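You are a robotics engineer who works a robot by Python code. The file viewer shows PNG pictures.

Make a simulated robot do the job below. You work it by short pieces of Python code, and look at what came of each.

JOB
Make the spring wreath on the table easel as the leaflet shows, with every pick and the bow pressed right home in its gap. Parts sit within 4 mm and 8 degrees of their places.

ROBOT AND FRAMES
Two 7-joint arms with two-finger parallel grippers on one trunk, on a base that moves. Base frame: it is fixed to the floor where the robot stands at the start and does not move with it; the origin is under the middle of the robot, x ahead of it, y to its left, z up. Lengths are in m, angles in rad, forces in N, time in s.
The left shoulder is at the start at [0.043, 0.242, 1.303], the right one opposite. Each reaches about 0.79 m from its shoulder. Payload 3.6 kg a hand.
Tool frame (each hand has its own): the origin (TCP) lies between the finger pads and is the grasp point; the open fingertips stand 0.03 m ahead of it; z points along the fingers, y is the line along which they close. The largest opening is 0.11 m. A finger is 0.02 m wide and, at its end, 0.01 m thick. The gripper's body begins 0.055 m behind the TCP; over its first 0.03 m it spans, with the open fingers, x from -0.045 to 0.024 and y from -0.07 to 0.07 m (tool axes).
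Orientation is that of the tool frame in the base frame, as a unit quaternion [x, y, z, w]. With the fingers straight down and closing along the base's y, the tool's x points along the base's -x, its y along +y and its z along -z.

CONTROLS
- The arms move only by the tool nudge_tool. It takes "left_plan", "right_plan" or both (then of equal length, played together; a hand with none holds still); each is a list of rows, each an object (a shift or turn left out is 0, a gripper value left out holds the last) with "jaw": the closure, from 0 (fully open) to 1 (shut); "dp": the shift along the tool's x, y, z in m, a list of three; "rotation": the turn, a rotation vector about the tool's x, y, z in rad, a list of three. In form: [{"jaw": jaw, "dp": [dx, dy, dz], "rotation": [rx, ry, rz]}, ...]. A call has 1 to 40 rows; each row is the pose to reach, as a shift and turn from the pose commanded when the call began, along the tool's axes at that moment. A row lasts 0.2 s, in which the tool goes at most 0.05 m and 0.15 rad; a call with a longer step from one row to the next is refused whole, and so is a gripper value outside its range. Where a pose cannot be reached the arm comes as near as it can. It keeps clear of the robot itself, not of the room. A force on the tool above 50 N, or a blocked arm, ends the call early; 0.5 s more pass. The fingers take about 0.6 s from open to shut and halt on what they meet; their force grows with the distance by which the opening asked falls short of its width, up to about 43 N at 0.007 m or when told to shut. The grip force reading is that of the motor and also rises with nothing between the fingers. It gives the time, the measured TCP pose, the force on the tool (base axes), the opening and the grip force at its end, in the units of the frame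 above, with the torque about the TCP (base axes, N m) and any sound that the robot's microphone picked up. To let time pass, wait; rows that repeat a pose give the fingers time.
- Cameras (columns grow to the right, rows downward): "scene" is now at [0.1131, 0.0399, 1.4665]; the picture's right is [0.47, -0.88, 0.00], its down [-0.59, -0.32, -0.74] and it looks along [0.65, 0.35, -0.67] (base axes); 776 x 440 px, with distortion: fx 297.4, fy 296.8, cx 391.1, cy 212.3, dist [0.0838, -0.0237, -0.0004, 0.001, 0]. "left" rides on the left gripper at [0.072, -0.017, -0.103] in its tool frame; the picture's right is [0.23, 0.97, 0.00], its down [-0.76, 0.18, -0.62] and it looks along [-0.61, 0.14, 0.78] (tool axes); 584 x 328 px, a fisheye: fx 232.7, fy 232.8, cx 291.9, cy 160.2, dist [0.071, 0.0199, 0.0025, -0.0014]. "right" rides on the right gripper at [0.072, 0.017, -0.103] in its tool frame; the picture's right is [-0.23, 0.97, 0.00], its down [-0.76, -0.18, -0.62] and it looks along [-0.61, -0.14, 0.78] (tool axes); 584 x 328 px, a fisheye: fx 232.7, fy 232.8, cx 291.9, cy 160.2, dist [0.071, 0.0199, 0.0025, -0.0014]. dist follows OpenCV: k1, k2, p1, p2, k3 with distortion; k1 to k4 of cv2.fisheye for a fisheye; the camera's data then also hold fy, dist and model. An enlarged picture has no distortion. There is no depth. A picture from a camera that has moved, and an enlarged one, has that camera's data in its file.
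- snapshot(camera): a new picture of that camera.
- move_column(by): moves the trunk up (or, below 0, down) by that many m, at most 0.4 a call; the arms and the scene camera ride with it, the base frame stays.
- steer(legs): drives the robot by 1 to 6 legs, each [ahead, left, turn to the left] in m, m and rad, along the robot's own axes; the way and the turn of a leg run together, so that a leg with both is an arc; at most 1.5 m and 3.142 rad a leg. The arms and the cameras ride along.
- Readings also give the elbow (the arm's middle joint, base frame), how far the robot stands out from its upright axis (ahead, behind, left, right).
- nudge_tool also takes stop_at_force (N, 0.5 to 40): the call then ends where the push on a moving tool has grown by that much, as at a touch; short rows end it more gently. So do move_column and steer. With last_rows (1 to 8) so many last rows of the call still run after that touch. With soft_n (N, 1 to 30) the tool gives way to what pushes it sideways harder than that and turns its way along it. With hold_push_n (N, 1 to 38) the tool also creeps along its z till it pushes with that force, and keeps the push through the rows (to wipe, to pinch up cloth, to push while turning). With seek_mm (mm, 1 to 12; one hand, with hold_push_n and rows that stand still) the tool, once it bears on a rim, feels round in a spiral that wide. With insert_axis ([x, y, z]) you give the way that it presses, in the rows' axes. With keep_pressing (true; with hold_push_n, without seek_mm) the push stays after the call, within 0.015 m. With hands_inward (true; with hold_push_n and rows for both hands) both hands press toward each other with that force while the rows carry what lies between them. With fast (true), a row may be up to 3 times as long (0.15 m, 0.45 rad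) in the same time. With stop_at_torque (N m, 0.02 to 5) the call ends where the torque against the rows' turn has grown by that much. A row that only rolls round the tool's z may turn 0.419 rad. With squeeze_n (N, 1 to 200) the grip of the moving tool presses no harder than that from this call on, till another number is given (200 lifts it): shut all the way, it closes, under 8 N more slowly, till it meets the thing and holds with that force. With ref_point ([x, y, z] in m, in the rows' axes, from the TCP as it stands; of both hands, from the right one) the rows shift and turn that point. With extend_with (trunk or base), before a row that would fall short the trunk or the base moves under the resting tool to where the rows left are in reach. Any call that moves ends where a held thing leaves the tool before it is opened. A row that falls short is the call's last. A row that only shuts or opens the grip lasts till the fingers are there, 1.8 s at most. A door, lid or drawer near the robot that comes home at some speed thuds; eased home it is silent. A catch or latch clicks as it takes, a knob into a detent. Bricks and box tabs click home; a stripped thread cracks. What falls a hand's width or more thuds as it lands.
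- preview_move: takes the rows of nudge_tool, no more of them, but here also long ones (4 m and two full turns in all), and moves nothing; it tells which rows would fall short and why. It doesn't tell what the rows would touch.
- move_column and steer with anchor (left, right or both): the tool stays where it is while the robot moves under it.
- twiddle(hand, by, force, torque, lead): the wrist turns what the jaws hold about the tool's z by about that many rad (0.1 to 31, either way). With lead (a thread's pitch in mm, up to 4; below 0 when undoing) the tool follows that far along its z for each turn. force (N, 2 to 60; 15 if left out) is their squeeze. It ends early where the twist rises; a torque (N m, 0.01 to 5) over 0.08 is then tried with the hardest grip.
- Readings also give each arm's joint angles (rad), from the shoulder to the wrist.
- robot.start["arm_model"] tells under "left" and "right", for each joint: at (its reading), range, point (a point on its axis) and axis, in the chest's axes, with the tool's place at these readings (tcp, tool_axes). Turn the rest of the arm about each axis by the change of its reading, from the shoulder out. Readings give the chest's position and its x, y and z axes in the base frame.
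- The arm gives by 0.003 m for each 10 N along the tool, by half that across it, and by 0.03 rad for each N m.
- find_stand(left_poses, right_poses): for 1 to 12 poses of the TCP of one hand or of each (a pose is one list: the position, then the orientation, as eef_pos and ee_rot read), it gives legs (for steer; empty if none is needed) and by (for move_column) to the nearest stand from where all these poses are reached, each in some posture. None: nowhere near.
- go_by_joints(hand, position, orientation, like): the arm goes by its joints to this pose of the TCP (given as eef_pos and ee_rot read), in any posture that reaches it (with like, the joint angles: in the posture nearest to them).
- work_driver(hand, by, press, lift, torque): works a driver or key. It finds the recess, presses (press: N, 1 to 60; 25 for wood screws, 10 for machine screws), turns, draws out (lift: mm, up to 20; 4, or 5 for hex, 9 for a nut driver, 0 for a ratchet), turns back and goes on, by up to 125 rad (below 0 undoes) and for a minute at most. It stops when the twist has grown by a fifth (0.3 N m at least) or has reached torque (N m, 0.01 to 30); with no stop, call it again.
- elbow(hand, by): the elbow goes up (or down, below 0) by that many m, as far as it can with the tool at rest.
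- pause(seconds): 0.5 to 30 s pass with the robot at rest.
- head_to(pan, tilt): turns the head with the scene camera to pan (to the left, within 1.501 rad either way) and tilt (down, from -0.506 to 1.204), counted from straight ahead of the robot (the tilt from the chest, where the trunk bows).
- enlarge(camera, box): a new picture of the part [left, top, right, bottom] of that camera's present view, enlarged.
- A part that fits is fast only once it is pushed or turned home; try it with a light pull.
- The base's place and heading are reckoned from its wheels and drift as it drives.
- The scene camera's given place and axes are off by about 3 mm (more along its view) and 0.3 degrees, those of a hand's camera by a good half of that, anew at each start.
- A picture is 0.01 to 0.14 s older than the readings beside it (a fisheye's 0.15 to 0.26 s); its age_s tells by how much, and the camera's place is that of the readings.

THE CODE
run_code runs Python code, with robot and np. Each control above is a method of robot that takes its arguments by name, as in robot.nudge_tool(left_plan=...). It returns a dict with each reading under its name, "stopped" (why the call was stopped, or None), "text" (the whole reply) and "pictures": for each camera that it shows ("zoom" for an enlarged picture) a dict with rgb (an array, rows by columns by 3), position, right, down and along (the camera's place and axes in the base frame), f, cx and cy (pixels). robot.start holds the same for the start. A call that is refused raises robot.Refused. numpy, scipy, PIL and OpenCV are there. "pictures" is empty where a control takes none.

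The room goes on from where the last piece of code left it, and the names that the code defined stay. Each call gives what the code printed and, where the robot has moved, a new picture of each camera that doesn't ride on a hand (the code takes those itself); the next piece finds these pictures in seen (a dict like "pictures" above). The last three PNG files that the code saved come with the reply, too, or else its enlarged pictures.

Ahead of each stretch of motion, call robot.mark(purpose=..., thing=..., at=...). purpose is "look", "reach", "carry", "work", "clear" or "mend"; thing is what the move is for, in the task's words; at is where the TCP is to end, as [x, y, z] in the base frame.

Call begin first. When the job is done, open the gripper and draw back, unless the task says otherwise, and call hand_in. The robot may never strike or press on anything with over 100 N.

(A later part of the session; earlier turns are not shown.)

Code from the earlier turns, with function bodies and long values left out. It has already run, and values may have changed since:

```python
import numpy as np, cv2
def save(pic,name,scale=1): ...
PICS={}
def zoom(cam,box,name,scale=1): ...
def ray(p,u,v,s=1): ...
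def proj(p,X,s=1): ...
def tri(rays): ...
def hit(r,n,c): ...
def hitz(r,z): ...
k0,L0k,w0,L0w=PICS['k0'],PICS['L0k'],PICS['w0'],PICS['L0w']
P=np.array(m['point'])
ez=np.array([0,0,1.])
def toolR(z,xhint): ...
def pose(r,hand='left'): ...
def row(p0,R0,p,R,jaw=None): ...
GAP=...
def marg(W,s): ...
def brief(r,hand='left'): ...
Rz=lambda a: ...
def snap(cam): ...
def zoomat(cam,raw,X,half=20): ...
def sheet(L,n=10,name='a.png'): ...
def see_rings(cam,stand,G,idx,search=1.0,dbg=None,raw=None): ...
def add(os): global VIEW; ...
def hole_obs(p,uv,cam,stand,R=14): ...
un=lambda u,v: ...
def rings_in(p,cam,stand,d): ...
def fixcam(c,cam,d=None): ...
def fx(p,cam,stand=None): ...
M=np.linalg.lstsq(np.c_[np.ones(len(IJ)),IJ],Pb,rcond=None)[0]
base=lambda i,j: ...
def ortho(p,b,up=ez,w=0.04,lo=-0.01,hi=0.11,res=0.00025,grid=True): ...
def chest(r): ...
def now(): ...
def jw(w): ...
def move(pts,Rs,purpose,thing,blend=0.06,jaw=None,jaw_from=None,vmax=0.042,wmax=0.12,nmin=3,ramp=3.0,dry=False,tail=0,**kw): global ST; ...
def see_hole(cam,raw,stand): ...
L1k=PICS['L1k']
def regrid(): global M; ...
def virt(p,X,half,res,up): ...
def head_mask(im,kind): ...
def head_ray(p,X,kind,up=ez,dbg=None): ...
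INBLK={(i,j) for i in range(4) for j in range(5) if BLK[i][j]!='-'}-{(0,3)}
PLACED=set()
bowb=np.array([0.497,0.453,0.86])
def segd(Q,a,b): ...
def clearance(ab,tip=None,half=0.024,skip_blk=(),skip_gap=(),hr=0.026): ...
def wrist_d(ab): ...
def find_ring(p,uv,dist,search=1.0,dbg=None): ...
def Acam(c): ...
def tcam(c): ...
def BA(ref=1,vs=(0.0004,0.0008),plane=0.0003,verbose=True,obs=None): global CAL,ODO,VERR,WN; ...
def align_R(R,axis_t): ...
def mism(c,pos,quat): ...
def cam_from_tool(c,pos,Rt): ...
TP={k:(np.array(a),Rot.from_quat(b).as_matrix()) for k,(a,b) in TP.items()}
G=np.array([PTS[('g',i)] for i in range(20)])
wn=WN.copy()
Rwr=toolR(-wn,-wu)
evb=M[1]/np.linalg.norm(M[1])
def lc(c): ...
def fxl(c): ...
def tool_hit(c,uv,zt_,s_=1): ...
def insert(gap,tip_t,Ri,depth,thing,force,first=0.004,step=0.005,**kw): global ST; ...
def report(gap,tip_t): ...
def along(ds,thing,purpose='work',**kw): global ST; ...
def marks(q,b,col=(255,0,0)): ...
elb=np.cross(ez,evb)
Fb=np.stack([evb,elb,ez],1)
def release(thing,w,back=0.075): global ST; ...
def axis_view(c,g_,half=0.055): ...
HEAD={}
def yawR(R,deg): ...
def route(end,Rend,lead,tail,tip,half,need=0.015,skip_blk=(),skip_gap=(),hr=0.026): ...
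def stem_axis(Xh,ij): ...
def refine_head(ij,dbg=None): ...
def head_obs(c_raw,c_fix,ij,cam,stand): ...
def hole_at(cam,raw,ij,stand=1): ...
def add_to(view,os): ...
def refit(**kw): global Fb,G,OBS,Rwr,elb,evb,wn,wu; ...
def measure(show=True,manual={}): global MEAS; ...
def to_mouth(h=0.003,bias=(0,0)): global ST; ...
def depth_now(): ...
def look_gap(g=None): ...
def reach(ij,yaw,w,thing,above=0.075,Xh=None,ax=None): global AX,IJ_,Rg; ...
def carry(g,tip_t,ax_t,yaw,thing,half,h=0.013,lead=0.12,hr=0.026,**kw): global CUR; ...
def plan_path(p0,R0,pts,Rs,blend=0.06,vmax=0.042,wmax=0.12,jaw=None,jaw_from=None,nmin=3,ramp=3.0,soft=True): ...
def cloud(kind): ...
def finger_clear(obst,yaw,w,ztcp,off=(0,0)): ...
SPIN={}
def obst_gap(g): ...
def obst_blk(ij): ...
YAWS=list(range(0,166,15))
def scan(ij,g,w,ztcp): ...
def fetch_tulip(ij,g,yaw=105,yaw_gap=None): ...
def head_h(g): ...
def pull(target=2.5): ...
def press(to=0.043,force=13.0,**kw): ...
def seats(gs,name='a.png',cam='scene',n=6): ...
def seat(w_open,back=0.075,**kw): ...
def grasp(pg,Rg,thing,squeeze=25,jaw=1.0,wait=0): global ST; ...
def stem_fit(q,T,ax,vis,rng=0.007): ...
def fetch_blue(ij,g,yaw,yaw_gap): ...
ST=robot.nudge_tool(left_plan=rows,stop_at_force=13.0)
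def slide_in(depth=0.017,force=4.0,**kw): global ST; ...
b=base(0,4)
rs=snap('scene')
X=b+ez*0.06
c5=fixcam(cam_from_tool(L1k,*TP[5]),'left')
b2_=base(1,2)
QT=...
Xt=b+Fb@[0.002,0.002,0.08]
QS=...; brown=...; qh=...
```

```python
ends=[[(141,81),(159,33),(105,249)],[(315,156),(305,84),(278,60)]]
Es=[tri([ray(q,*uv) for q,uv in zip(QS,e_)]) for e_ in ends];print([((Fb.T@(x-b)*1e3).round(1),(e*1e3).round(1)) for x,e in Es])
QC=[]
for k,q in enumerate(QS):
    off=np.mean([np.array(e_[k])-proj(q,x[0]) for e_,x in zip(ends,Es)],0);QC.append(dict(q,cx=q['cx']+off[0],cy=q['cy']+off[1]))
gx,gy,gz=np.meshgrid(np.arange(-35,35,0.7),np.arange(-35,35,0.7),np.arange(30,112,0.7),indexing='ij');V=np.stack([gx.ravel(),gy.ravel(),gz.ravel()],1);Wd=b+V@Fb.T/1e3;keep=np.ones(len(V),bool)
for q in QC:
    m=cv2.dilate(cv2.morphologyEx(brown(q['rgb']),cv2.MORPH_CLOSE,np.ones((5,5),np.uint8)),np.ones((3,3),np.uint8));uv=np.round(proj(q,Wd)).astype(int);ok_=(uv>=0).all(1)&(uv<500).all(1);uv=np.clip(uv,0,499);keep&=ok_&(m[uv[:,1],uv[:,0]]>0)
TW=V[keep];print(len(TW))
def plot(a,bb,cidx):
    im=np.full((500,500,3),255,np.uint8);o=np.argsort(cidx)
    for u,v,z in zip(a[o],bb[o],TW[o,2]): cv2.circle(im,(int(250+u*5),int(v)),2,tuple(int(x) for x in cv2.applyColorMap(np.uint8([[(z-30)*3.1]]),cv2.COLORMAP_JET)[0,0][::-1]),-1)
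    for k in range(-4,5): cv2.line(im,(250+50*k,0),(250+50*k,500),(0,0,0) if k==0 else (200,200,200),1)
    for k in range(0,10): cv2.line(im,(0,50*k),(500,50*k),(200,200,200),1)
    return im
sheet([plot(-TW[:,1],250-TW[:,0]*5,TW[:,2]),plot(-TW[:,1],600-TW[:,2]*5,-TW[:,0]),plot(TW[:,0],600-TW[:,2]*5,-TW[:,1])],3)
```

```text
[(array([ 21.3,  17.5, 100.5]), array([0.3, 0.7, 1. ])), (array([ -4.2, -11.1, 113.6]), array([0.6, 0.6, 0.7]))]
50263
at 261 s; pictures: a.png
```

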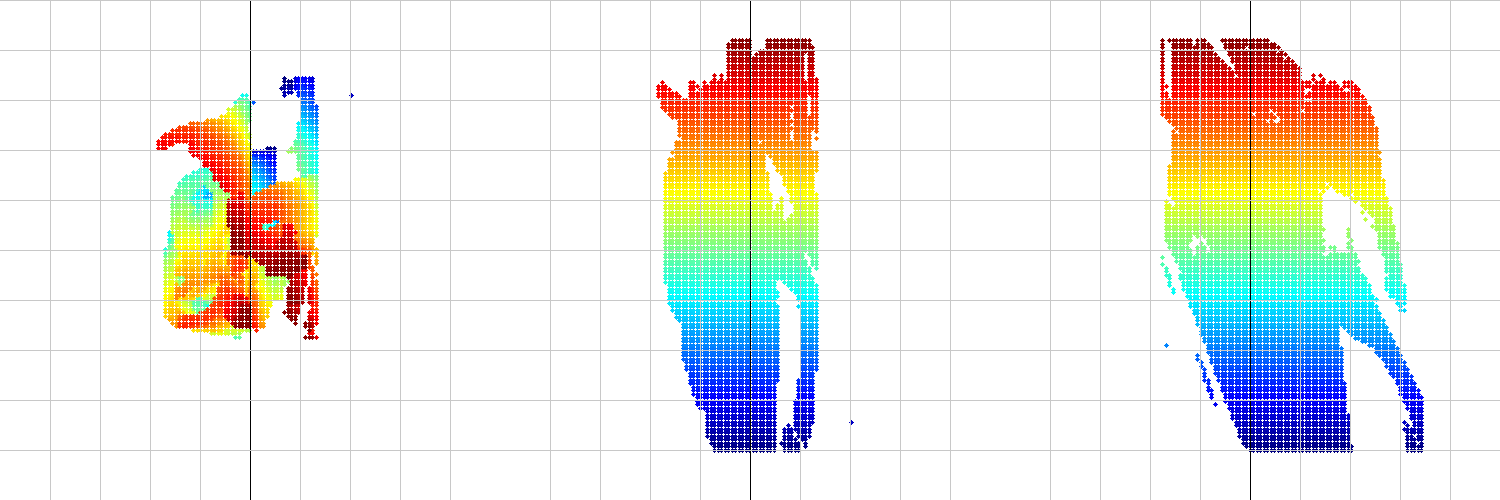

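```python
TR=[([(141,81),(160,77),(185,81),(210,97),(228,120),(237,150),(233,180),(218,205),(195,216),(178,213),(172,200),(182,188),(205,183),(230,190),(252,210),(265,240)],
     [(159,33),(185,40),(212,57),(233,82),(243,115),(236,148),(215,175),(192,186),(175,184),(190,180),(215,188),(245,205)],
     [(105,249),(98,228),(108,205),(135,190),(170,187),(203,200),(224,228),(227,260),(213,287),(190,297),(170,285),(167,262),(183,241),(210,235)]),
    ([(315,156),(295,162),(272,163),(254,157),(248,145),(258,134),(278,138),(298,158),(308,190),(303,225),(285,253),(258,268),(230,270),(210,260)],
     [(305,84),(290,92),(270,96),(250,96),(265,100),(290,120),(305,150),(306,185),(292,220),(265,248),(235,261)],
     [(278,60),(273,90),(258,122),(235,148),(210,159),(190,157),(183,150),(195,142),(220,146),(250,170),(270,205),(272,245),(262,280)]),
    ([(245,235),(243,262),(228,283),(205,291),(183,280),(173,258),(183,235),(208,222),(235,225),(258,245),(265,272),(252,298),(225,305),(200,298)],
     [(230,180),(231,200),(220,222),(198,235),(175,236),(164,225),(175,210),(205,205),(235,215),(258,240),(263,270),(245,292),(215,300),(190,295)],
     [(287,203),(308,208),(327,228),(330,255),(315,283),(285,298),(255,295),(235,278),(232,252),(245,233),(268,232),(287,250),(291,278),(277,305),(248,315),(218,308)])]
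from scipy.interpolate import splprep,splev
def dens(P_,n=90): t,_=splprep(np.array(P_,float).T,s=0);return np.array(splev(np.linspace(0,1,n),t)).T
STR=[]
for A,B,C in TR:
    A,B,C=dens(A,200),dens(B),dens(C);rb=[ray(QC[1],*u) for u in B];rc=[ray(QC[2],*u) for u in C];XX=np.zeros((90,90,3));co=np.zeros((90,90))
    for i in range(90):
        for j in range(90):
            XX[i,j],e=tri([rb[i],rc[j]]);co[i,j]=e[0]*2e3+0.2*np.linalg.norm(A-proj(QC[0],XX[i,j]),axis=1).min()
    D=np.full((91,91),1e9);D[0,0]=0
    for i in range(90):
        for j in range(90): D[i+1,j+1]=co[i,j]+min(D[i,j],D[i,j+1],D[i+1,j])
    i=j=90;path=[]
    while i>0 and j>0:
        path.append((i-1,j-1));k=np.argmin([D[i-1,j-1],D[i-1,j],D[i,j-1]]);i,j=[(i-1,j-1),(i-1,j),(i,j-1)][k]
    S_=np.array([Fb.T@(XX[q]-b)*1e3 for q in path[::-1] if co[q]<3.5]);STR.append(S_);print(len(S_),np.median([co[q] for q in path]).round(2));print(S_[::8].round().tolist())
TW=np.vstack(STR)
sheet([plot(-TW[:,1],250-TW[:,0]*5,TW[:,2]),plot(-TW[:,1],600-TW[:,2]*5,-TW[:,0]),plot(TW[:,0],600-TW[:,2]*5,-TW[:,1])],3)
```

```text
108 0.41
[[21.0, 17.0, 100.0], [24.0, 12.0, 96.0], [23.0, 7.0, 92.0], [19.0, 4.0, 93.0], [14.0, 2.0, 91.0], [10.0, 1.0, 87.0], [6.0, 2.0, 84.0], [3.0, 6.0, 80.0], [3.0, 10.0, 76.0], [7.0, 14.0, 72.0], [13.0, 12.0, 66.0], [15.0, 7.0, 61.0], [15.0, 2.0, 57.0], [10.0, 0.0, 63.0]]
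109 0.37
[[-4.0, -11.0, 114.0], [-4.0, -7.0, 110.0], [-2.0, -3.0, 108.0], [1.0, -1.0, 104.0], [6.0, -0.0, 99.0], [11.0, -5.0, 92.0], [10.0, -8.0, 88.0], [8.0, -11.0, 84.0], [6.0, -12.0, 79.0], [2.0, -11.0, 76.0], [-1.0, -9.0, 72.0], [-4.0, -7.0, 69.0], [-5.0, -2.0, 66.0], [-5.0, 2.0, 62.0]]
106 0.57
[[-7.0, 3.0, 90.0], [-13.0, 3.0, 87.0], [-15.0, 7.0, 84.0], [-14.0, 12.0, 80.0], [-9.0, 16.0, 77.0], [-2.0, 15.0, 74.0], [2.0, 9.0, 71.0], [2.0, 3.0, 70.0], [-1.0, -1.0, 66.0], [-2.0, -4.0, 60.0], [-8.0, -1.0, 58.0], [-9.0, 4.0, 56.0], [-7.0, 10.0, 53.0], [0.0, 10.0, 45.0]]
at 261 s; pictures: a.png
```

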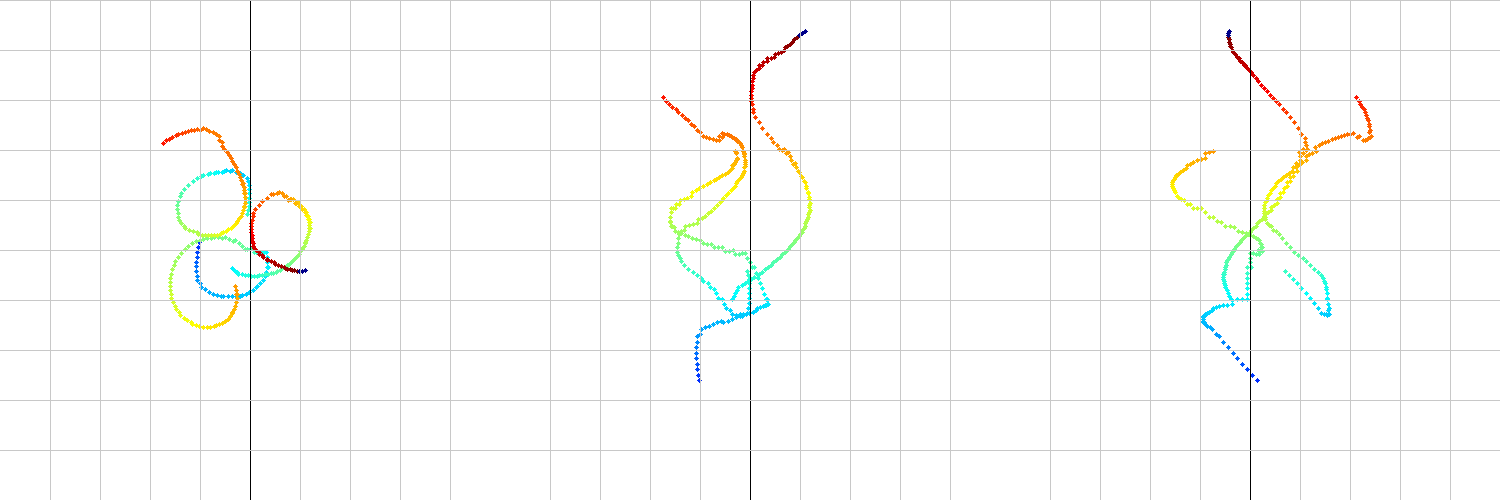

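```python
dsh=np.mean([hit(ray(qh,*e_[2]),ez,x[0])-x[0] for e_,x in zip(ends,Es)],0);print(dsh*1e3)
Rg=yawR(toolR(-ez,-evb),4);pg=b+Fb@[0.001,0.002,0.083]+dsh*0.5;p0,R0=pose(ST)
rows,_=plan_path(p0,R0,[pg+ez*0.02,pg],[Rg,Rg],blend=0.008,vmax=0.03,wmax=0.14,soft=False);rows.append(dict(rows[-1],jaw=1.0))
pv=robot.preview_move(left_plan=rows)['text'];print(len(rows),pv)
if 'every row' in pv:
    robot.mark(purpose='reach',thing='curly twig',at=pg.tolist());ST=robot.nudge_tool(left_plan=rows,squeeze_n=15);brief(ST);p,R=pose(ST);print((Rg.T@(p-pg)*1e3).round(1))
    ST=robot.pause(seconds=0.5);brief(ST);zf=zoom('left',[215,20,385,190],'c',2)
```

```text
[ 0.6618 -0.5683  0.    ]
17 every row is in reach
t 268.8 stop None pos [0.5625, 0.1251, 0.937] F [-0.8, 3.3, 0.0] T [0.4, 0.1, 0.02] w 0.0232 g 12.3 q [1.309, 0.391, -1.834, 2.0, 1.628, -1.646, 2.302]
[2.9 2.1 1.7]
t 269.3 stop None pos [0.5624, 0.1251, 0.937] F [-1.5, 3.3, 1.7] T [0.38, 0.12, 0.02] w 0.0232 g 12.5 q [1.309, 0.391, -1.834, 2.0, 1.627, -1.646, 2.304]
c 2.99 times; it has an f, cx and cy of its own (584, 584, 3) 696.9 261.8 487.5
at 269 s; pictures: scene, c.png
```

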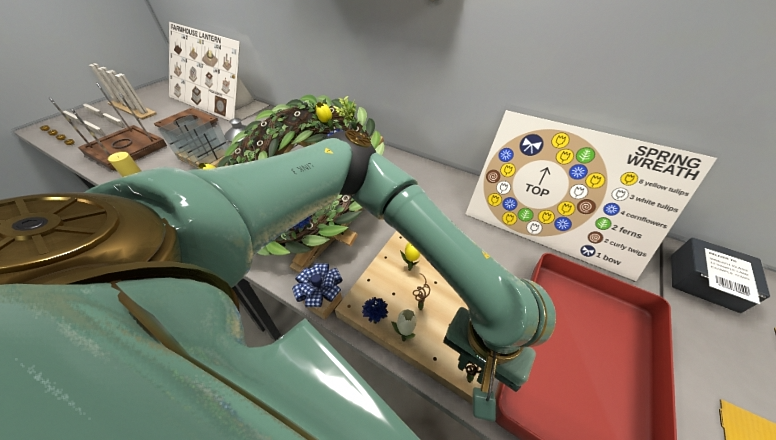

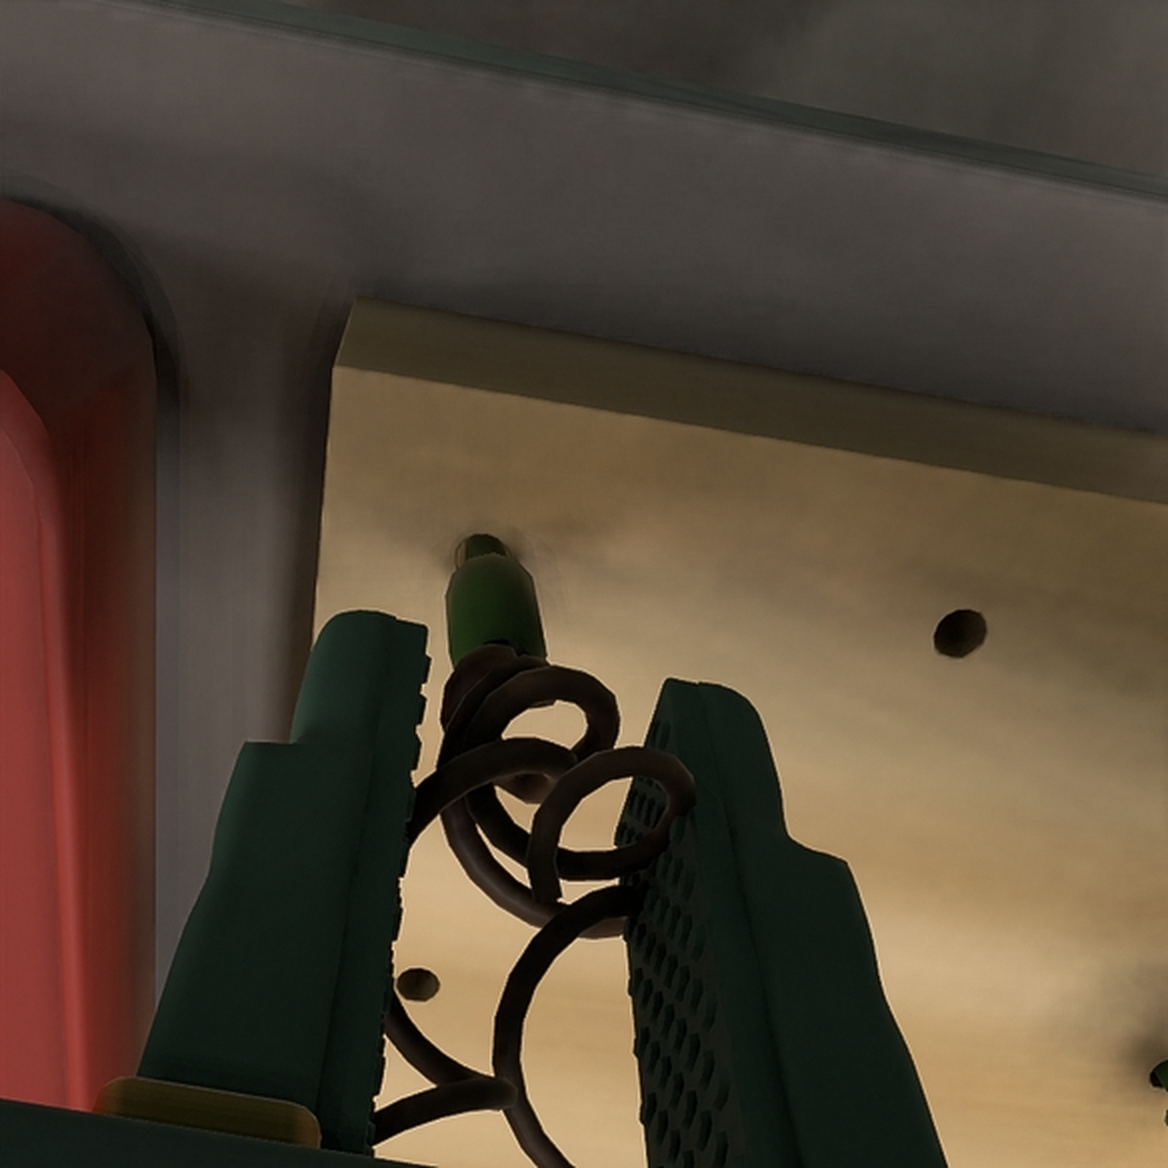

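```python
p0,R0=pose(ST);INBLK.discard((0,4))
r=move([p0+ez*0.045,p0+ez*0.11+evb*0.015+elb*0.02],[R0,R0],'carry','curly twig',blend=0.012,vmax=0.025)
zf=zoom('left',[215,10,385,180],'c',1);p,R=pose(ST)
rs=snap('scene');save(zoomat('scene',rs,p+R[:,2]*0.06,45),'a.png')
```

```text
t 271.4 stop None pos [0.577, 0.1488, 1.0458] F [0.2, -1.4, 0.4] T [0.02, 0.01, -0.01] w 0.0195 g 12.9 q [1.58, 0.503, -1.749, 2.169, 1.939, -1.719, 2.316]
   off mm [ 3.1  1.5 -1.2] mrad [-15.6  -8.7  -8. ] 10 rows
c 2.95 times; it has an f, cx and cy of its own (584, 584, 3) 686.4 261.8 521.0
at 271 s; pictures: scene, c.png, a.png
```

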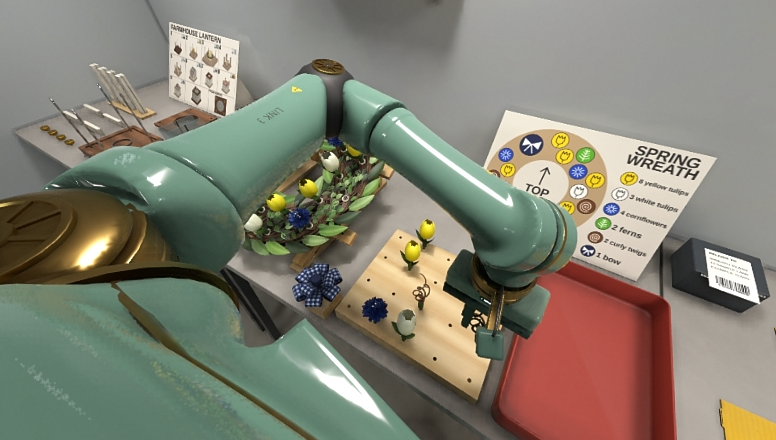

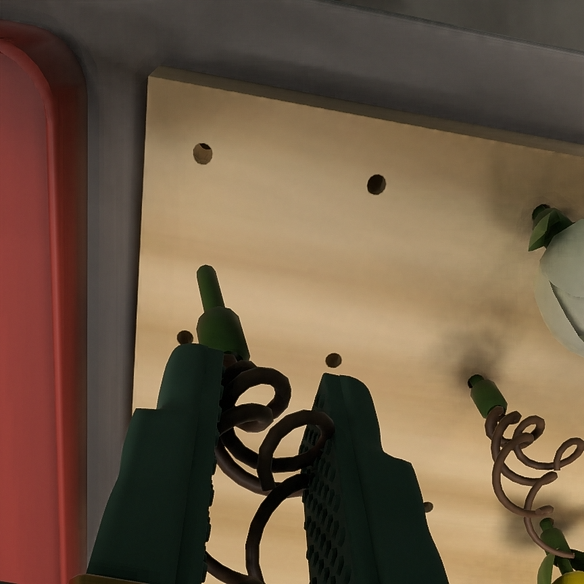

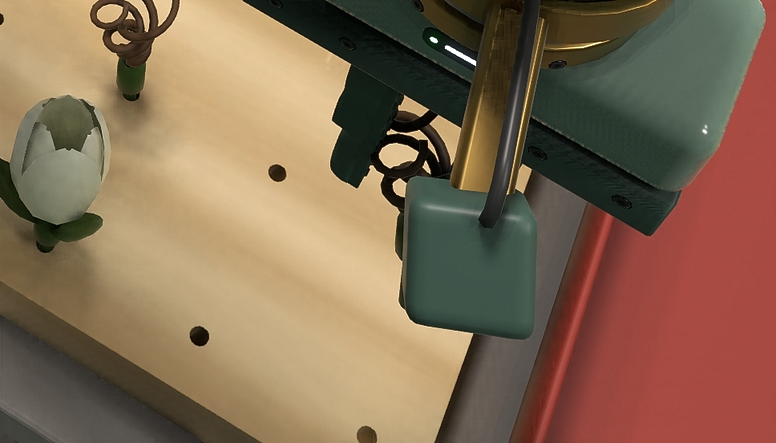

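```python
p,R=pose(ST);z6=zoom('left',[235,45,305,125],'c',2);c=fxl(z6);c0=fxl(zf)
for nm,uv,zz in (('tip',(206,274),0.103),('collar low',(216,323),0.073),('collar top',(229,355),0.055)): print(nm,(tool_hit(c0,uv,zz)*1e3).round(1))
```

```text
c 6.52 times; it has an f, cx and cy of its own (584, 584, 3) 1518.0 447.8 815.2
tip [ -1.9 -16.8 103. ]
collar low [ -3.5 -11.9  73. ]
collar top [-3.2 -7.8 55. ]
at 271 s; pictures: c.png
```

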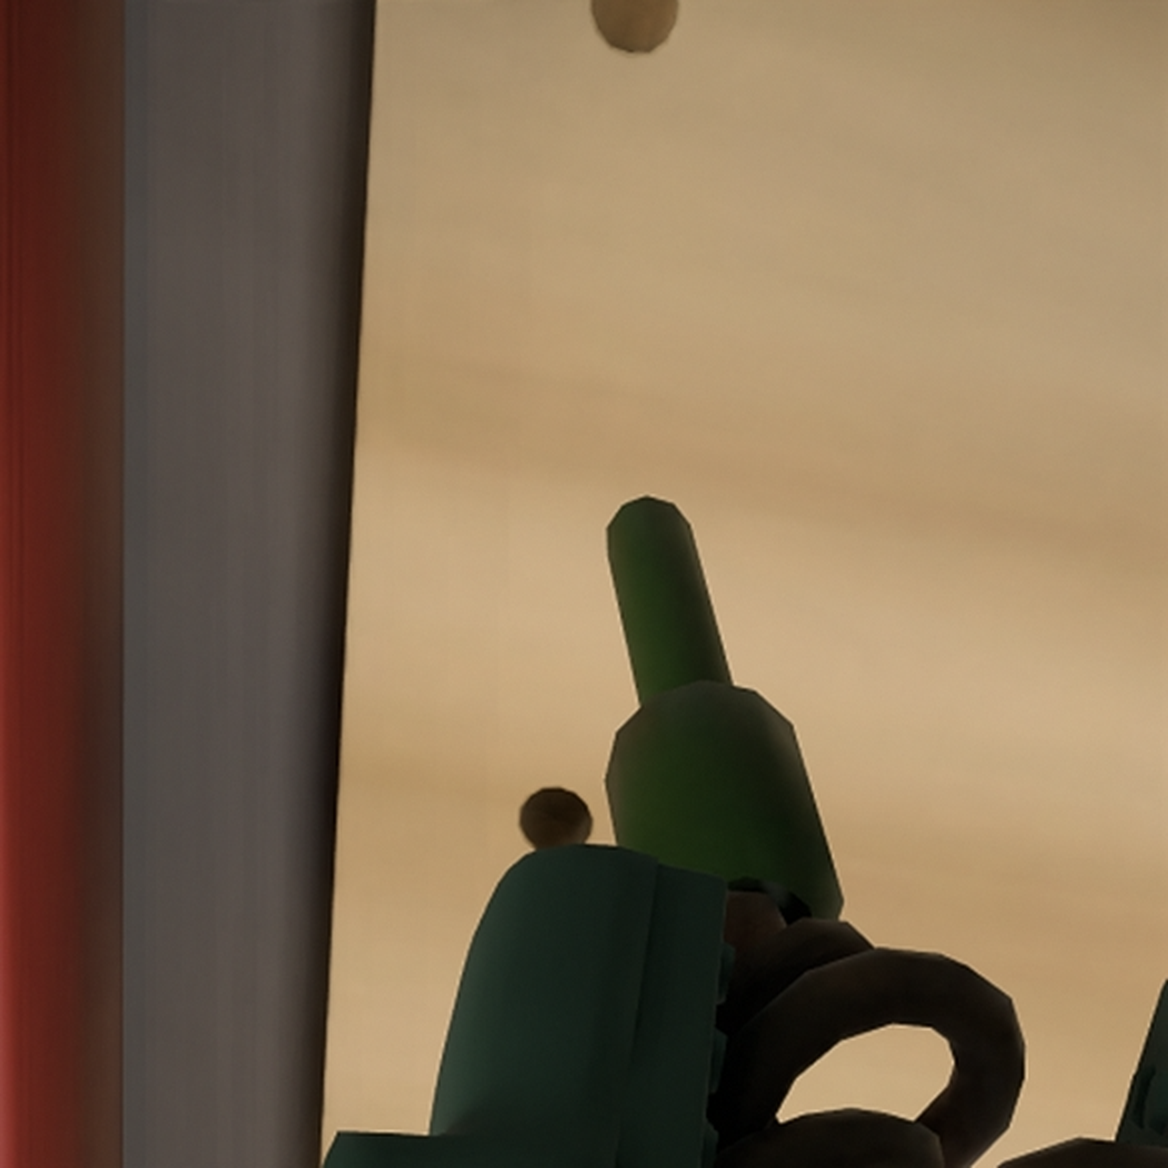

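```python
t1=tool_hit(c,(650,541),0.103,2);t2=tool_hit(c,(701,768),0.071,2);print(t1*1e3,t2*1e3)
ax_t=np.array([0.01,(t1[1]-t2[1])/(t1[2]-t2[2]),1.0]);ax_t/=np.linalg.norm(ax_t);tip_t=t1+ax_t*0.004;print(ax_t,tip_t)
print([round(finger_clear(obst_gap(6),y,0.036,0.08)*1e3) for y in (0,10,15,20,30)])
SPIN[6]=11
if carry(6,tip_t,ax_t,15,'curly twig',0.012,h=0.016,lead=0.03,squeeze_n=25): measure()
```

```text
[ -2.0561 -16.6765 103.    ] [ -3.3402 -11.3879  71.    ]
[ 0.0099 -0.163   0.9866] [-0.002  -0.0173  0.1069]
[10, 13, 15, 12, 7]
route 0.44 m 16 rows [((1, 2), 16), (7, 24), (5, 25), ('wreath', 36)] (np.float64(0.276), np.float64(0.324))
t 274.9 stop None pos [0.6172, 0.5338, 1.0916] F [0.8, -0.3, -0.2] T [0.02, 0.01, 0.04] w 0.019 g 24.3 q [1.593, 1.7, -1.696, 2.271, 1.433, -1.47, 1.068]
   off mm [-2.8 -1.6  3.2] mrad [-1.   6.2  6.2] 16 rows
  left rings [np.int64(15), np.int64(19), np.int64(17), np.int64(18)] shift [ 0.4  2.5 -1.4] fit [241. 230.] 1.75
  scene rings [np.int64(6), np.int64(15)] shift [-0.  -0.2  0.6] fit [233. 244.] 1.75
  tip from gap (wreath axes) mm [  0.5   1.8 -16.6] miss [1. 1.] tip in tool [ -2.9 -15.  110.9]
at 275 s; pictures: scene, a.png
```

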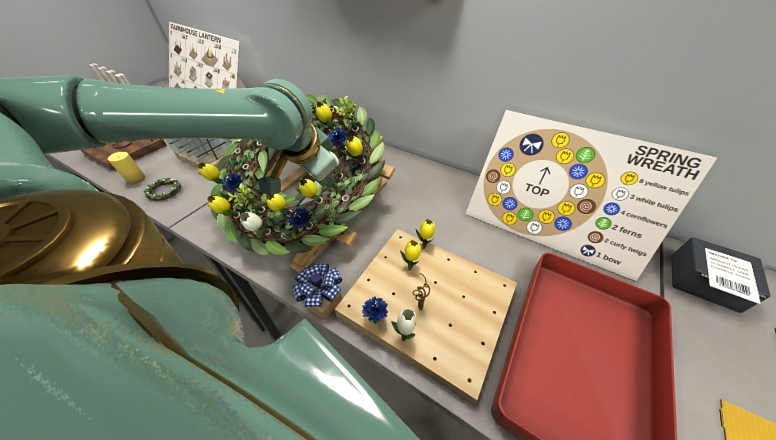

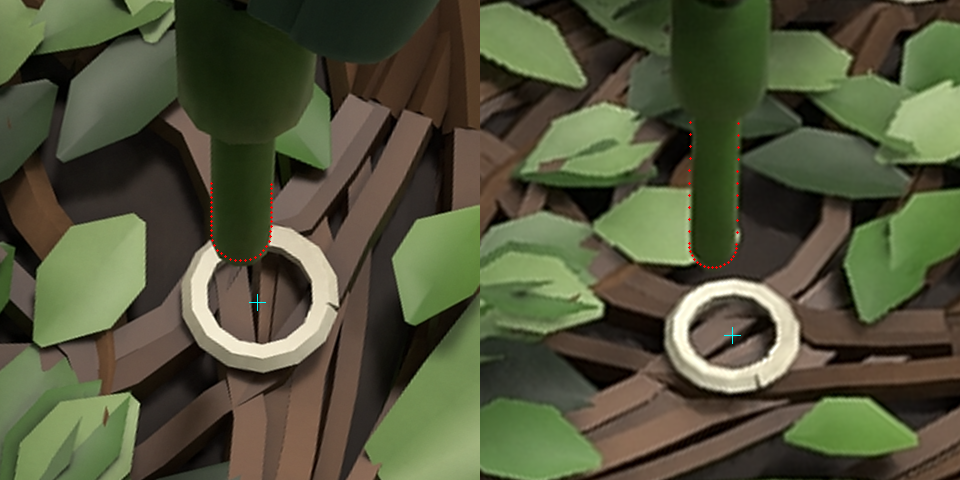

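```python
p,R=pose(ST);MEAS['tip']=MEAS['tip']+R.T@(Rwr@np.array([0.0009,0,0]))
if slide_in():
    press();look_gap()
    if ST.get('heard') and ST['stopped'] and depth_now()>0.03:
        release('curly twig',0.046,back=0.085);PLACED.add(6);seats([6,4,5],'b.png')
```

```text
t 277.0 stop None | tip xy [0.9 0.9] depth 20.1 F(wreath axes) [-0.2  1.4 -3. ] T [-0.24 -0.04 -0.05] w 0.019 g 23.9 []
t 279.0 stop None | tip xy [-0.7  2.1] depth 36.9 F(wreath axes) [ -0.    2.5 -14. ] T [-0.2  -0.02 -0.03] w 0.019 g 24.0 [('heard', 'snap')]
at 279 s; pictures: scene, a.png
```

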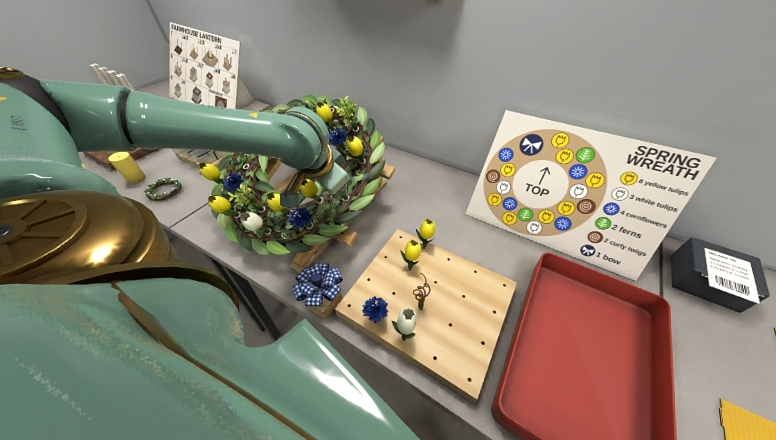

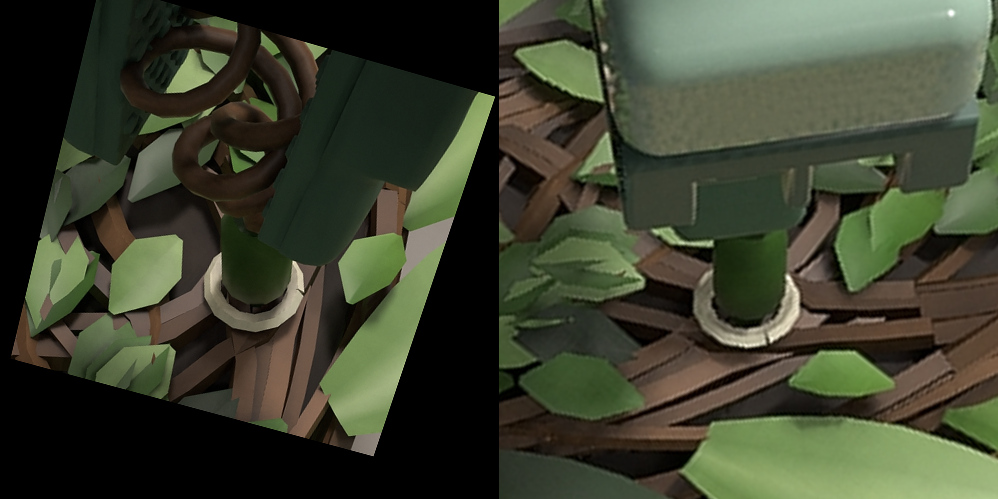

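```python
def release(thing,w,back=0.075):
    global ST
    p0,R0=pose(ST);j=jw(w);F=float(np.array(ST['left_ft_force'])@wn);e=max(0,F-5)*0.0003
    rows=([row(p0,R0,p0+wn*e,R0)] if e>0.001 else [])+[row(p0,R0,p0+wn*(e if e>0.001 else 0),R0,j)]+[row(p0,R0,p0+wn*(e+back*f_),R0,j) for f_ in (0.12,0.4,0.78,1.0)]
    robot.mark(purpose='clear',thing=thing,at=(p0+wn*back).tolist());ST=robot.nudge_tool(left_plan=rows);brief(ST)
    if 'heard' in ST: print('HEARD',ST['heard'])
release('curly twig',0.048,back=0.088);PLACED.add(6);seats([6,4,5],'b.png')
pch,Rch=chest(ST);sh=pch+Rch@P[1];print(sh,INBLK)
WPp=np.array([[base(*q)+ez*(h+0.19) for h in (0.07,0.2)] for q in INBLK]+[[bowb+ez*(h+0.19) for h in (0.07,0.17)]]);WGg=np.array([[G[g_]+wn*(h+0.19) for h in (0.06,0.16)] for g_ in range(20) if g_ not in PLACED])
res_=sorted([(round(float(min(marg(WPp,sh+[dx,dy,0]).min(),marg(WGg,sh+[dx,dy,0]).min())),3),round(dx,2),round(dy,2)) for dx in np.arange(-0.1,0.031,0.01) for dy in np.arange(0.04,0.3,0.02)],reverse=True);print(res_[:14])
rs=snap('scene');zb=zoomat('scene',rs,bowb+ez*0.04,45);PICS['bowA']=fx(zb,'scene');save(zb,'a.png',2)
```

```text
t 280.9 stop None pos [0.6034, 0.5301, 1.1235] F [0.6, 0.4, -1.5] T [0.03, 0.0, 0.03] w 0.0478 g 0.1 q [1.623, 1.751, -1.585, 2.339, 1.58, -1.597, 1.075]
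[0.2948 0.3117 1.2988] {(0, 1), (1, 2), (2, 1), (3, 1), (0, 2)}
[(0.031, np.float64(-0.03), np.float64(0.28)), (0.03, np.float64(-0.04), np.float64(0.26)), (0.03, np.float64(-0.06), np.float64(0.2)), (0.028, np.float64(-0.05), np.float64(0.24)), (0.027, np.float64(-0.06), np.float64(0.18)), (0.027, np.float64(-0.07), np.float64(0.18)), (0.026, np.float64(-0.05), np.float64(0.22)), (0.026, np.float64(-0.06), np.float64(0.22)), (0.024, np.float64(-0.02), np.float64(0.28)), (0.024, np.float64(-0.06), np.float64(0.16)), (0.023, np.float64(-0.04), np.float64(0.24)), (0.023, np.float64(-0.07), np.float64(0.16)), (0.022, np.float64(-0.03), np.float64(0.26)), (0.022, np.float64(-0.04), np.float64(0.28))]
at 281 s; pictures: scene, b.png, a.png
```

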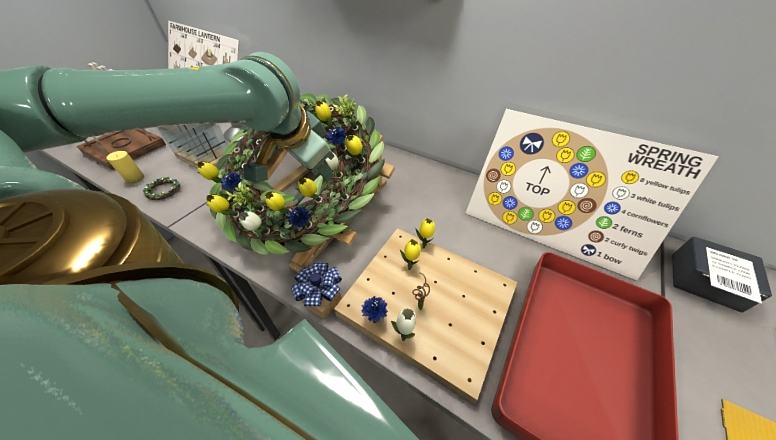

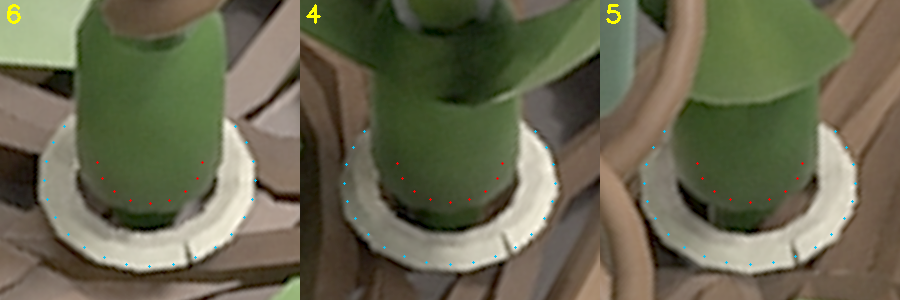

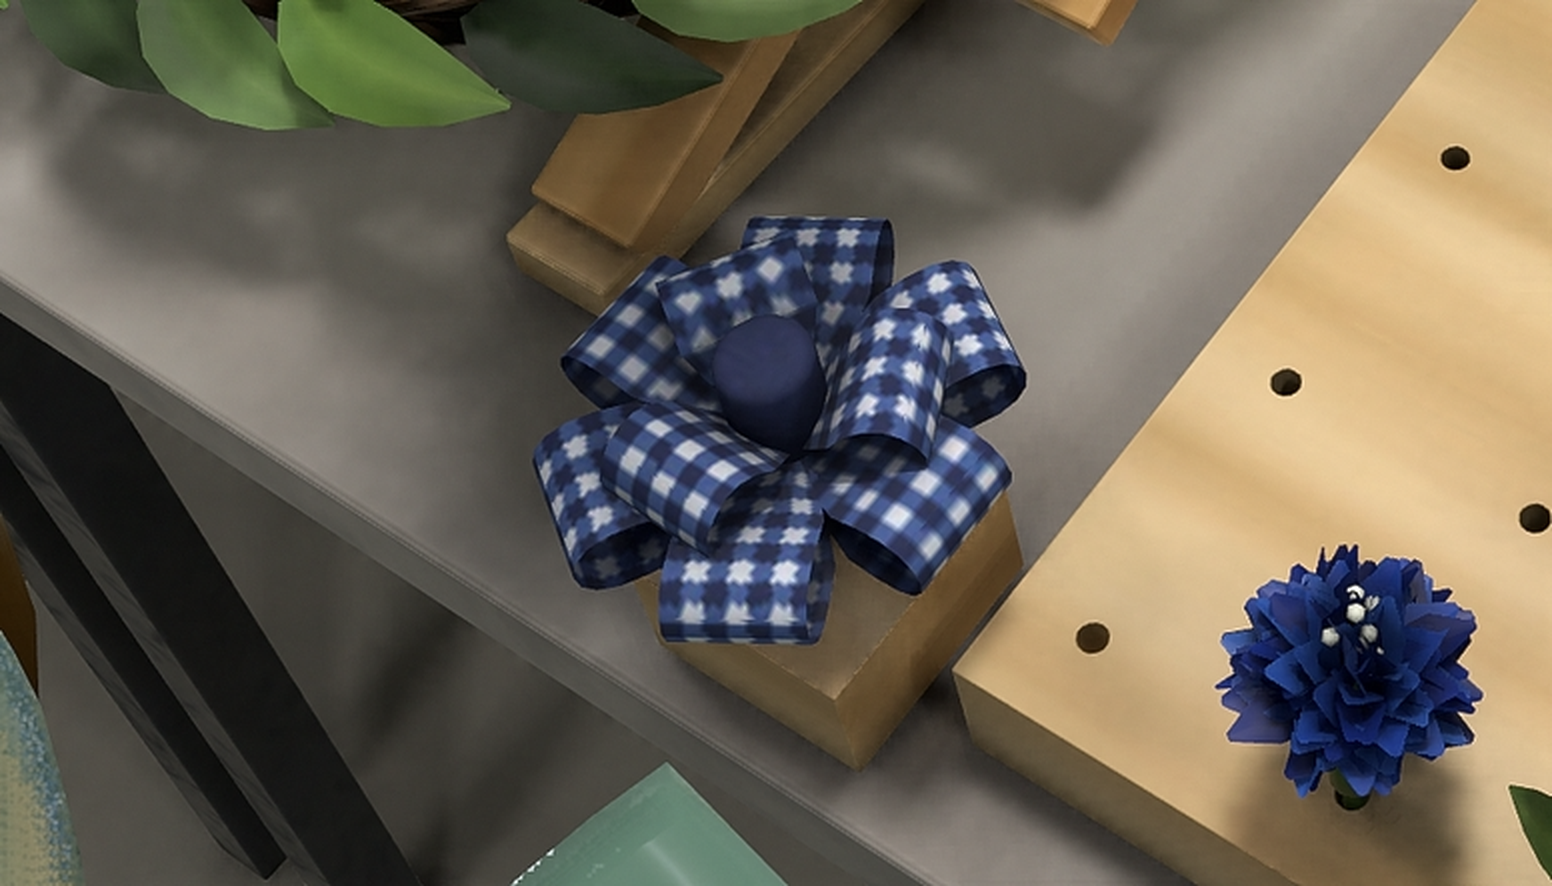

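```python
rs=snap('scene');dbg=[]
HOL=[(0,0),(1,0),(1,1),(2,0),(3,0),(0,3),(0,4),(1,4),(2,4),(3,4),(2,3),(3,3)]
def holes_seen(raw):
    out={}
    for q in HOL:
        z=zoomat('scene',raw,base(*q),25)
        if z is None: continue
        c=fixcam(z,'scene');uv=proj(c,base(*q));R_=int(z['f']*0.010/((base(*q)-z['position'])@z['along']));u0,v0=int(uv[0]),int(uv[1])
        g=z['rgb'][max(0,v0-R_):v0+R_+1,max(0,u0-R_):u0+R_+1].astype(float)
        if g.shape[0]<2*R_+1 or g.shape[1]<2*R_+1 or np.median(g[...,0])<1.08*np.median(g[...,1]): continue
        m=(g[...,0]<0.7*np.median(g[...,0])).astype(np.uint8);n,lab,st,ce=cv2.connectedComponentsWithStats(m)
        ok_=[k for k in range(1,n) if 0.3<st[k,4]/(np.pi*(R_*0.38)**2)<1.5 and st[k,0]>0 and st[k,1]>0 and st[k,0]+st[k,2]<2*R_ and st[k,1]+st[k,3]<2*R_]
        if len(ok_)==1: out[q]=ray(c,ce[ok_[0]][0]+u0-R_,ce[ok_[0]][1]+v0-R_)
    return out
HA=holes_seen(rs);print({q:(Fb.T@(hitz(r_,M[0,2])-base(*q))*1e3).round(1)[:2].tolist() for q,r_ in HA.items()})
p0,R0=pose(ST);hd=ST['robot x, y, heading'][2];leg=Rz(-hd)@np.array([-0.06,0.19,0])
robot.mark(purpose='reach',thing='white tulip',at=(p0+[-0.06,0.19,0]).tolist())
ST=robot.steer(legs=[[float(leg[0]),float(leg[1]),0.0]]);brief(ST);print(ST['robot x, y, heading'],ST['chest position'])
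rs=snap('scene');HB=holes_seen(rs);print({q:(Fb.T@(hitz(r_,M[0,2])-base(*q))*1e3).round(1)[:2].tolist() for q,r_ in HB.items()})
oa=see_rings('scene',2,G,[0,15,16,17,18,19],1.0,dbg,rs);print({i:(Rwr.T@(hit(ray(fixcam(o[3],'scene'),*o[4]),wn,G[i])-G[i])*1e3).round(1)[:2].tolist() for i,o in oa.items()});sheet(dbg,6)
```

```text
{(0, 0): [0.3, 0.3], (1, 0): [-0.0, 0.2], (1, 1): [0.1, 0.3], (2, 0): [-0.3, 0.3], (3, 0): [-0.8, 0.2], (0, 3): [0.8, 0.5], (0, 4): [0.9, 0.7], (1, 4): [0.4, 0.8], (2, 4): [-0.0, 0.9], (3, 4): [-0.6, 0.9], (2, 3): [-0.1, 0.7], (3, 3): [-0.7, 0.7]}
t 283.2 stop None pos [0.5436, 0.7192, 1.1247] F [0.5, -0.4, 0.4] T [-0.01, -0.02, -0.01] w 0.0478 g 0.1 q [1.621, 1.751, -1.585, 2.337, 1.581, -1.597, 1.073]
[0.1903, 0.2618, -0.019] [0.2103, 0.2614, 1.3002]
{(0, 0): [0.4, 1.2], (1, 0): [-0.0, 1.2], (1, 1): [-0.0, 1.4], (2, 0): [-0.5, 1.1], (3, 0): [-0.9, 1.0], (0, 3): [0.4, 1.8], (1, 4): [-0.1, 2.0], (2, 4): [-0.7, 2.0], (3, 4): [-1.2, 2.1], (2, 3): [-0.6, 1.8], (3, 3): [-1.1, 1.8]}
{15: [-0.3, -0.3], 16: [-0.4, -0.4], 19: [0.0, -0.3]}
at 283 s; pictures: scene, a.png
```

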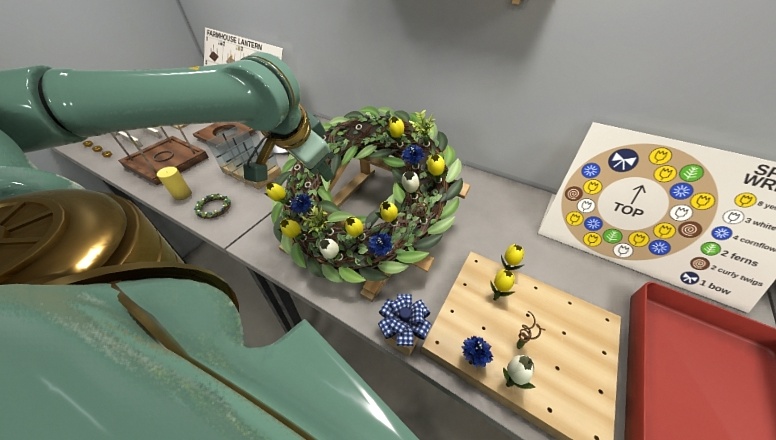

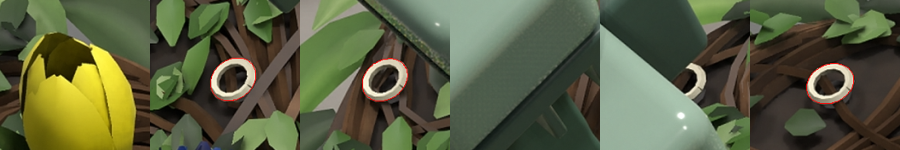

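```python
M[0]=M[0]+elb*0.0012
for q in HEAD: HEAD[q]=HEAD[q]+elb*0.0012
keepP=set(PLACED)
for order in ([18,0,16,17,15],[17,15,18,16,0],[18,17,15,16,0]):
    PLACED.clear();PLACED.update(keepP);print(order,YAWS)
    for g_ in order:
        w_,zt_={'B':(0.062,0.068),'Y':(0.047,0.079),'W':(0.047,0.079),'T':(0.048,0.083)}[GAP[g_][0]]
        print('  ',g_,GAP[g_][0],[round(finger_clear(obst_gap(g_),y,w_,zt_)*1e3) for y in YAWS]);PLACED.add(g_)
PLACED.clear();PLACED.update(keepP)
for q in ((0,1),(0,2),(2,1),(3,1)): print(q,[round(finger_clear(obst_blk(q),y,0.066 if q==(0,1) else 0.05,0.07 if q==(0,1) else 0.079)*1e3) for y in YAWS])
```

```text
[18, 0, 16, 17, 15] [0, 15, 30, 45, 60, 75, 90, 105, 120, 135, 150, 165]
   18 B [140, 142, 147, 138, 134, 134, 134, 134, 139, 143, 140, 141]
   0 Y [20, 11, 4, 5, 5, 4, 11, 21, 29, 36, 35, 29]
   16 T [64, 54, 46, 43, 44, 40, 40, 41, 40, 44, 51, 61]
   17 Y [11, 12, 6, 3, 5, 3, 6, 7, 7, 7, 7, 9]
   15 W [9, 5, 4, 4, 3, 6, 3, 5, 3, 7, 16, 17]
[17, 15, 18, 16, 0] [0, 15, 30, 45, 60, 75, 90, 105, 120, 135, 150, 165]
   17 Y [103, 94, 87, 84, 82, 80, 82, 80, 81, 86, 94, 104]
   15 W [25, 18, 14, 15, 14, 6, 3, 5, 3, 7, 16, 26]
   18 B [25, 15, 3, -4, -2, -4, 3, 15, 25, 33, 42, 33]
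   16 T [6, 5, 6, 4, 9, 11, 9, 2, 2, 2, 7, 11]
   0 Y [20, 11, 4, 5, 5, 4, 11, 21, 29, 36, 35, 29]
[18, 17, 15, 16, 0] [0, 15, 30, 45, 60, 75, 90, 105, 120, 135, 150, 165]
   18 B [140, 142, 147, 138, 134, 134, 134, 134, 139, 143, 140, 141]
   17 Y [21, 12, 6, 3, 5, 3, 6, 11, 20, 27, 33, 28]
   15 W [25, 18, 14, 15, 14, 6, 3, 5, 3, 7, 16, 26]
   16 T [6, 5, 6, 4, 9, 11, 9, 2, 2, 2, 7, 11]
   0 Y [20, 11, 4, 5, 5, 4, 11, 21, 29, 36, 35, 29]
(0, 1) [-3, -3, -1, 9, 18, 27, 36, 35, 26, 15, 3, -2]
(0, 2) [5, 3, 6, 12, 17, 14, 16, 14, 17, 13, 6, 3]
(2, 1) [38, 31, 27, 25, 20, 17, 18, 17, 20, 25, 32, 42]
(3, 1) [46, 38, 31, 21, 12, 9, 10, 9, 12, 21, 31, 38]
at 283 s; pictures: none, as the robot has not moved
```

```python
TIP_B=np.array([-0.0025,-0.002,0.093])
fetch_blue((0,1),18,95,95)
```

```text
route 0.46 m 19 rows [(6, 19), ((0, 1), 33), (5, 35), (7, 35)] (np.float64(0.287), np.float64(0.37))
t 287.2 stop None pos [0.5354, 0.3224, 0.993] F [0.3, -0.4, -1.2] T [-0.01, 0.02, 0.0] w 0.0661 g 0.0 q [1.372, 0.456, -1.674, 2.014, 1.826, -1.787, 0.663]
   off mm [ 1.2 -1.1 -0.6] mrad [ 0.7 -3.5  1.5] 19 rows
head refined by [ 0.6 -0.7  0. ] [54. 52.]
t 292.2 stop None pos [0.5344, 0.3226, 0.9204] F [0.1, -0.2, -1.1] T [0.03, -0.03, 0.01] w 0.034 g 7.0 q [1.21, 0.44, -1.712, 1.901, 1.618, -1.688, 0.56]
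   off in tool mm [-0.6  0.3  1.2] 
route 0.78 m 24 rows [(7, 16), (6, 23), ((0, 2), 27), ('bow', 30)] (np.float64(0.314), np.float64(0.531))
t 297.8 stop None pos [0.6695, 0.9108, 1.1199] F [0.1, -0.1, -0.6] T [0.0, -0.01, 0.0] w 0.0288 g 10.4 q [1.438, 1.403, -1.339, 1.164, 1.948, -1.393, -1.328]
   off mm [1.6 1.9 2.6] mrad [ 2.9  5.7 -4.6] 24 rows
  left rings [np.int64(17), np.int64(16), np.int64(15)] shift [-0.9 -2.  -0.4] fit [214. 248.] 1.53
  scene rings [np.int64(18), np.int64(17), np.int64(19), np.int64(16), np.int64(15)] shift [-0.8 -0.3  0.5] fit [235. 218.] 1.72
  tip from gap (wreath axes) mm [ -3.2   2.3 -17.8] miss [0.6 0.6] tip in tool [-1.9 -1.2 89.8]
at 298 s; pictures: scene, a.png
```

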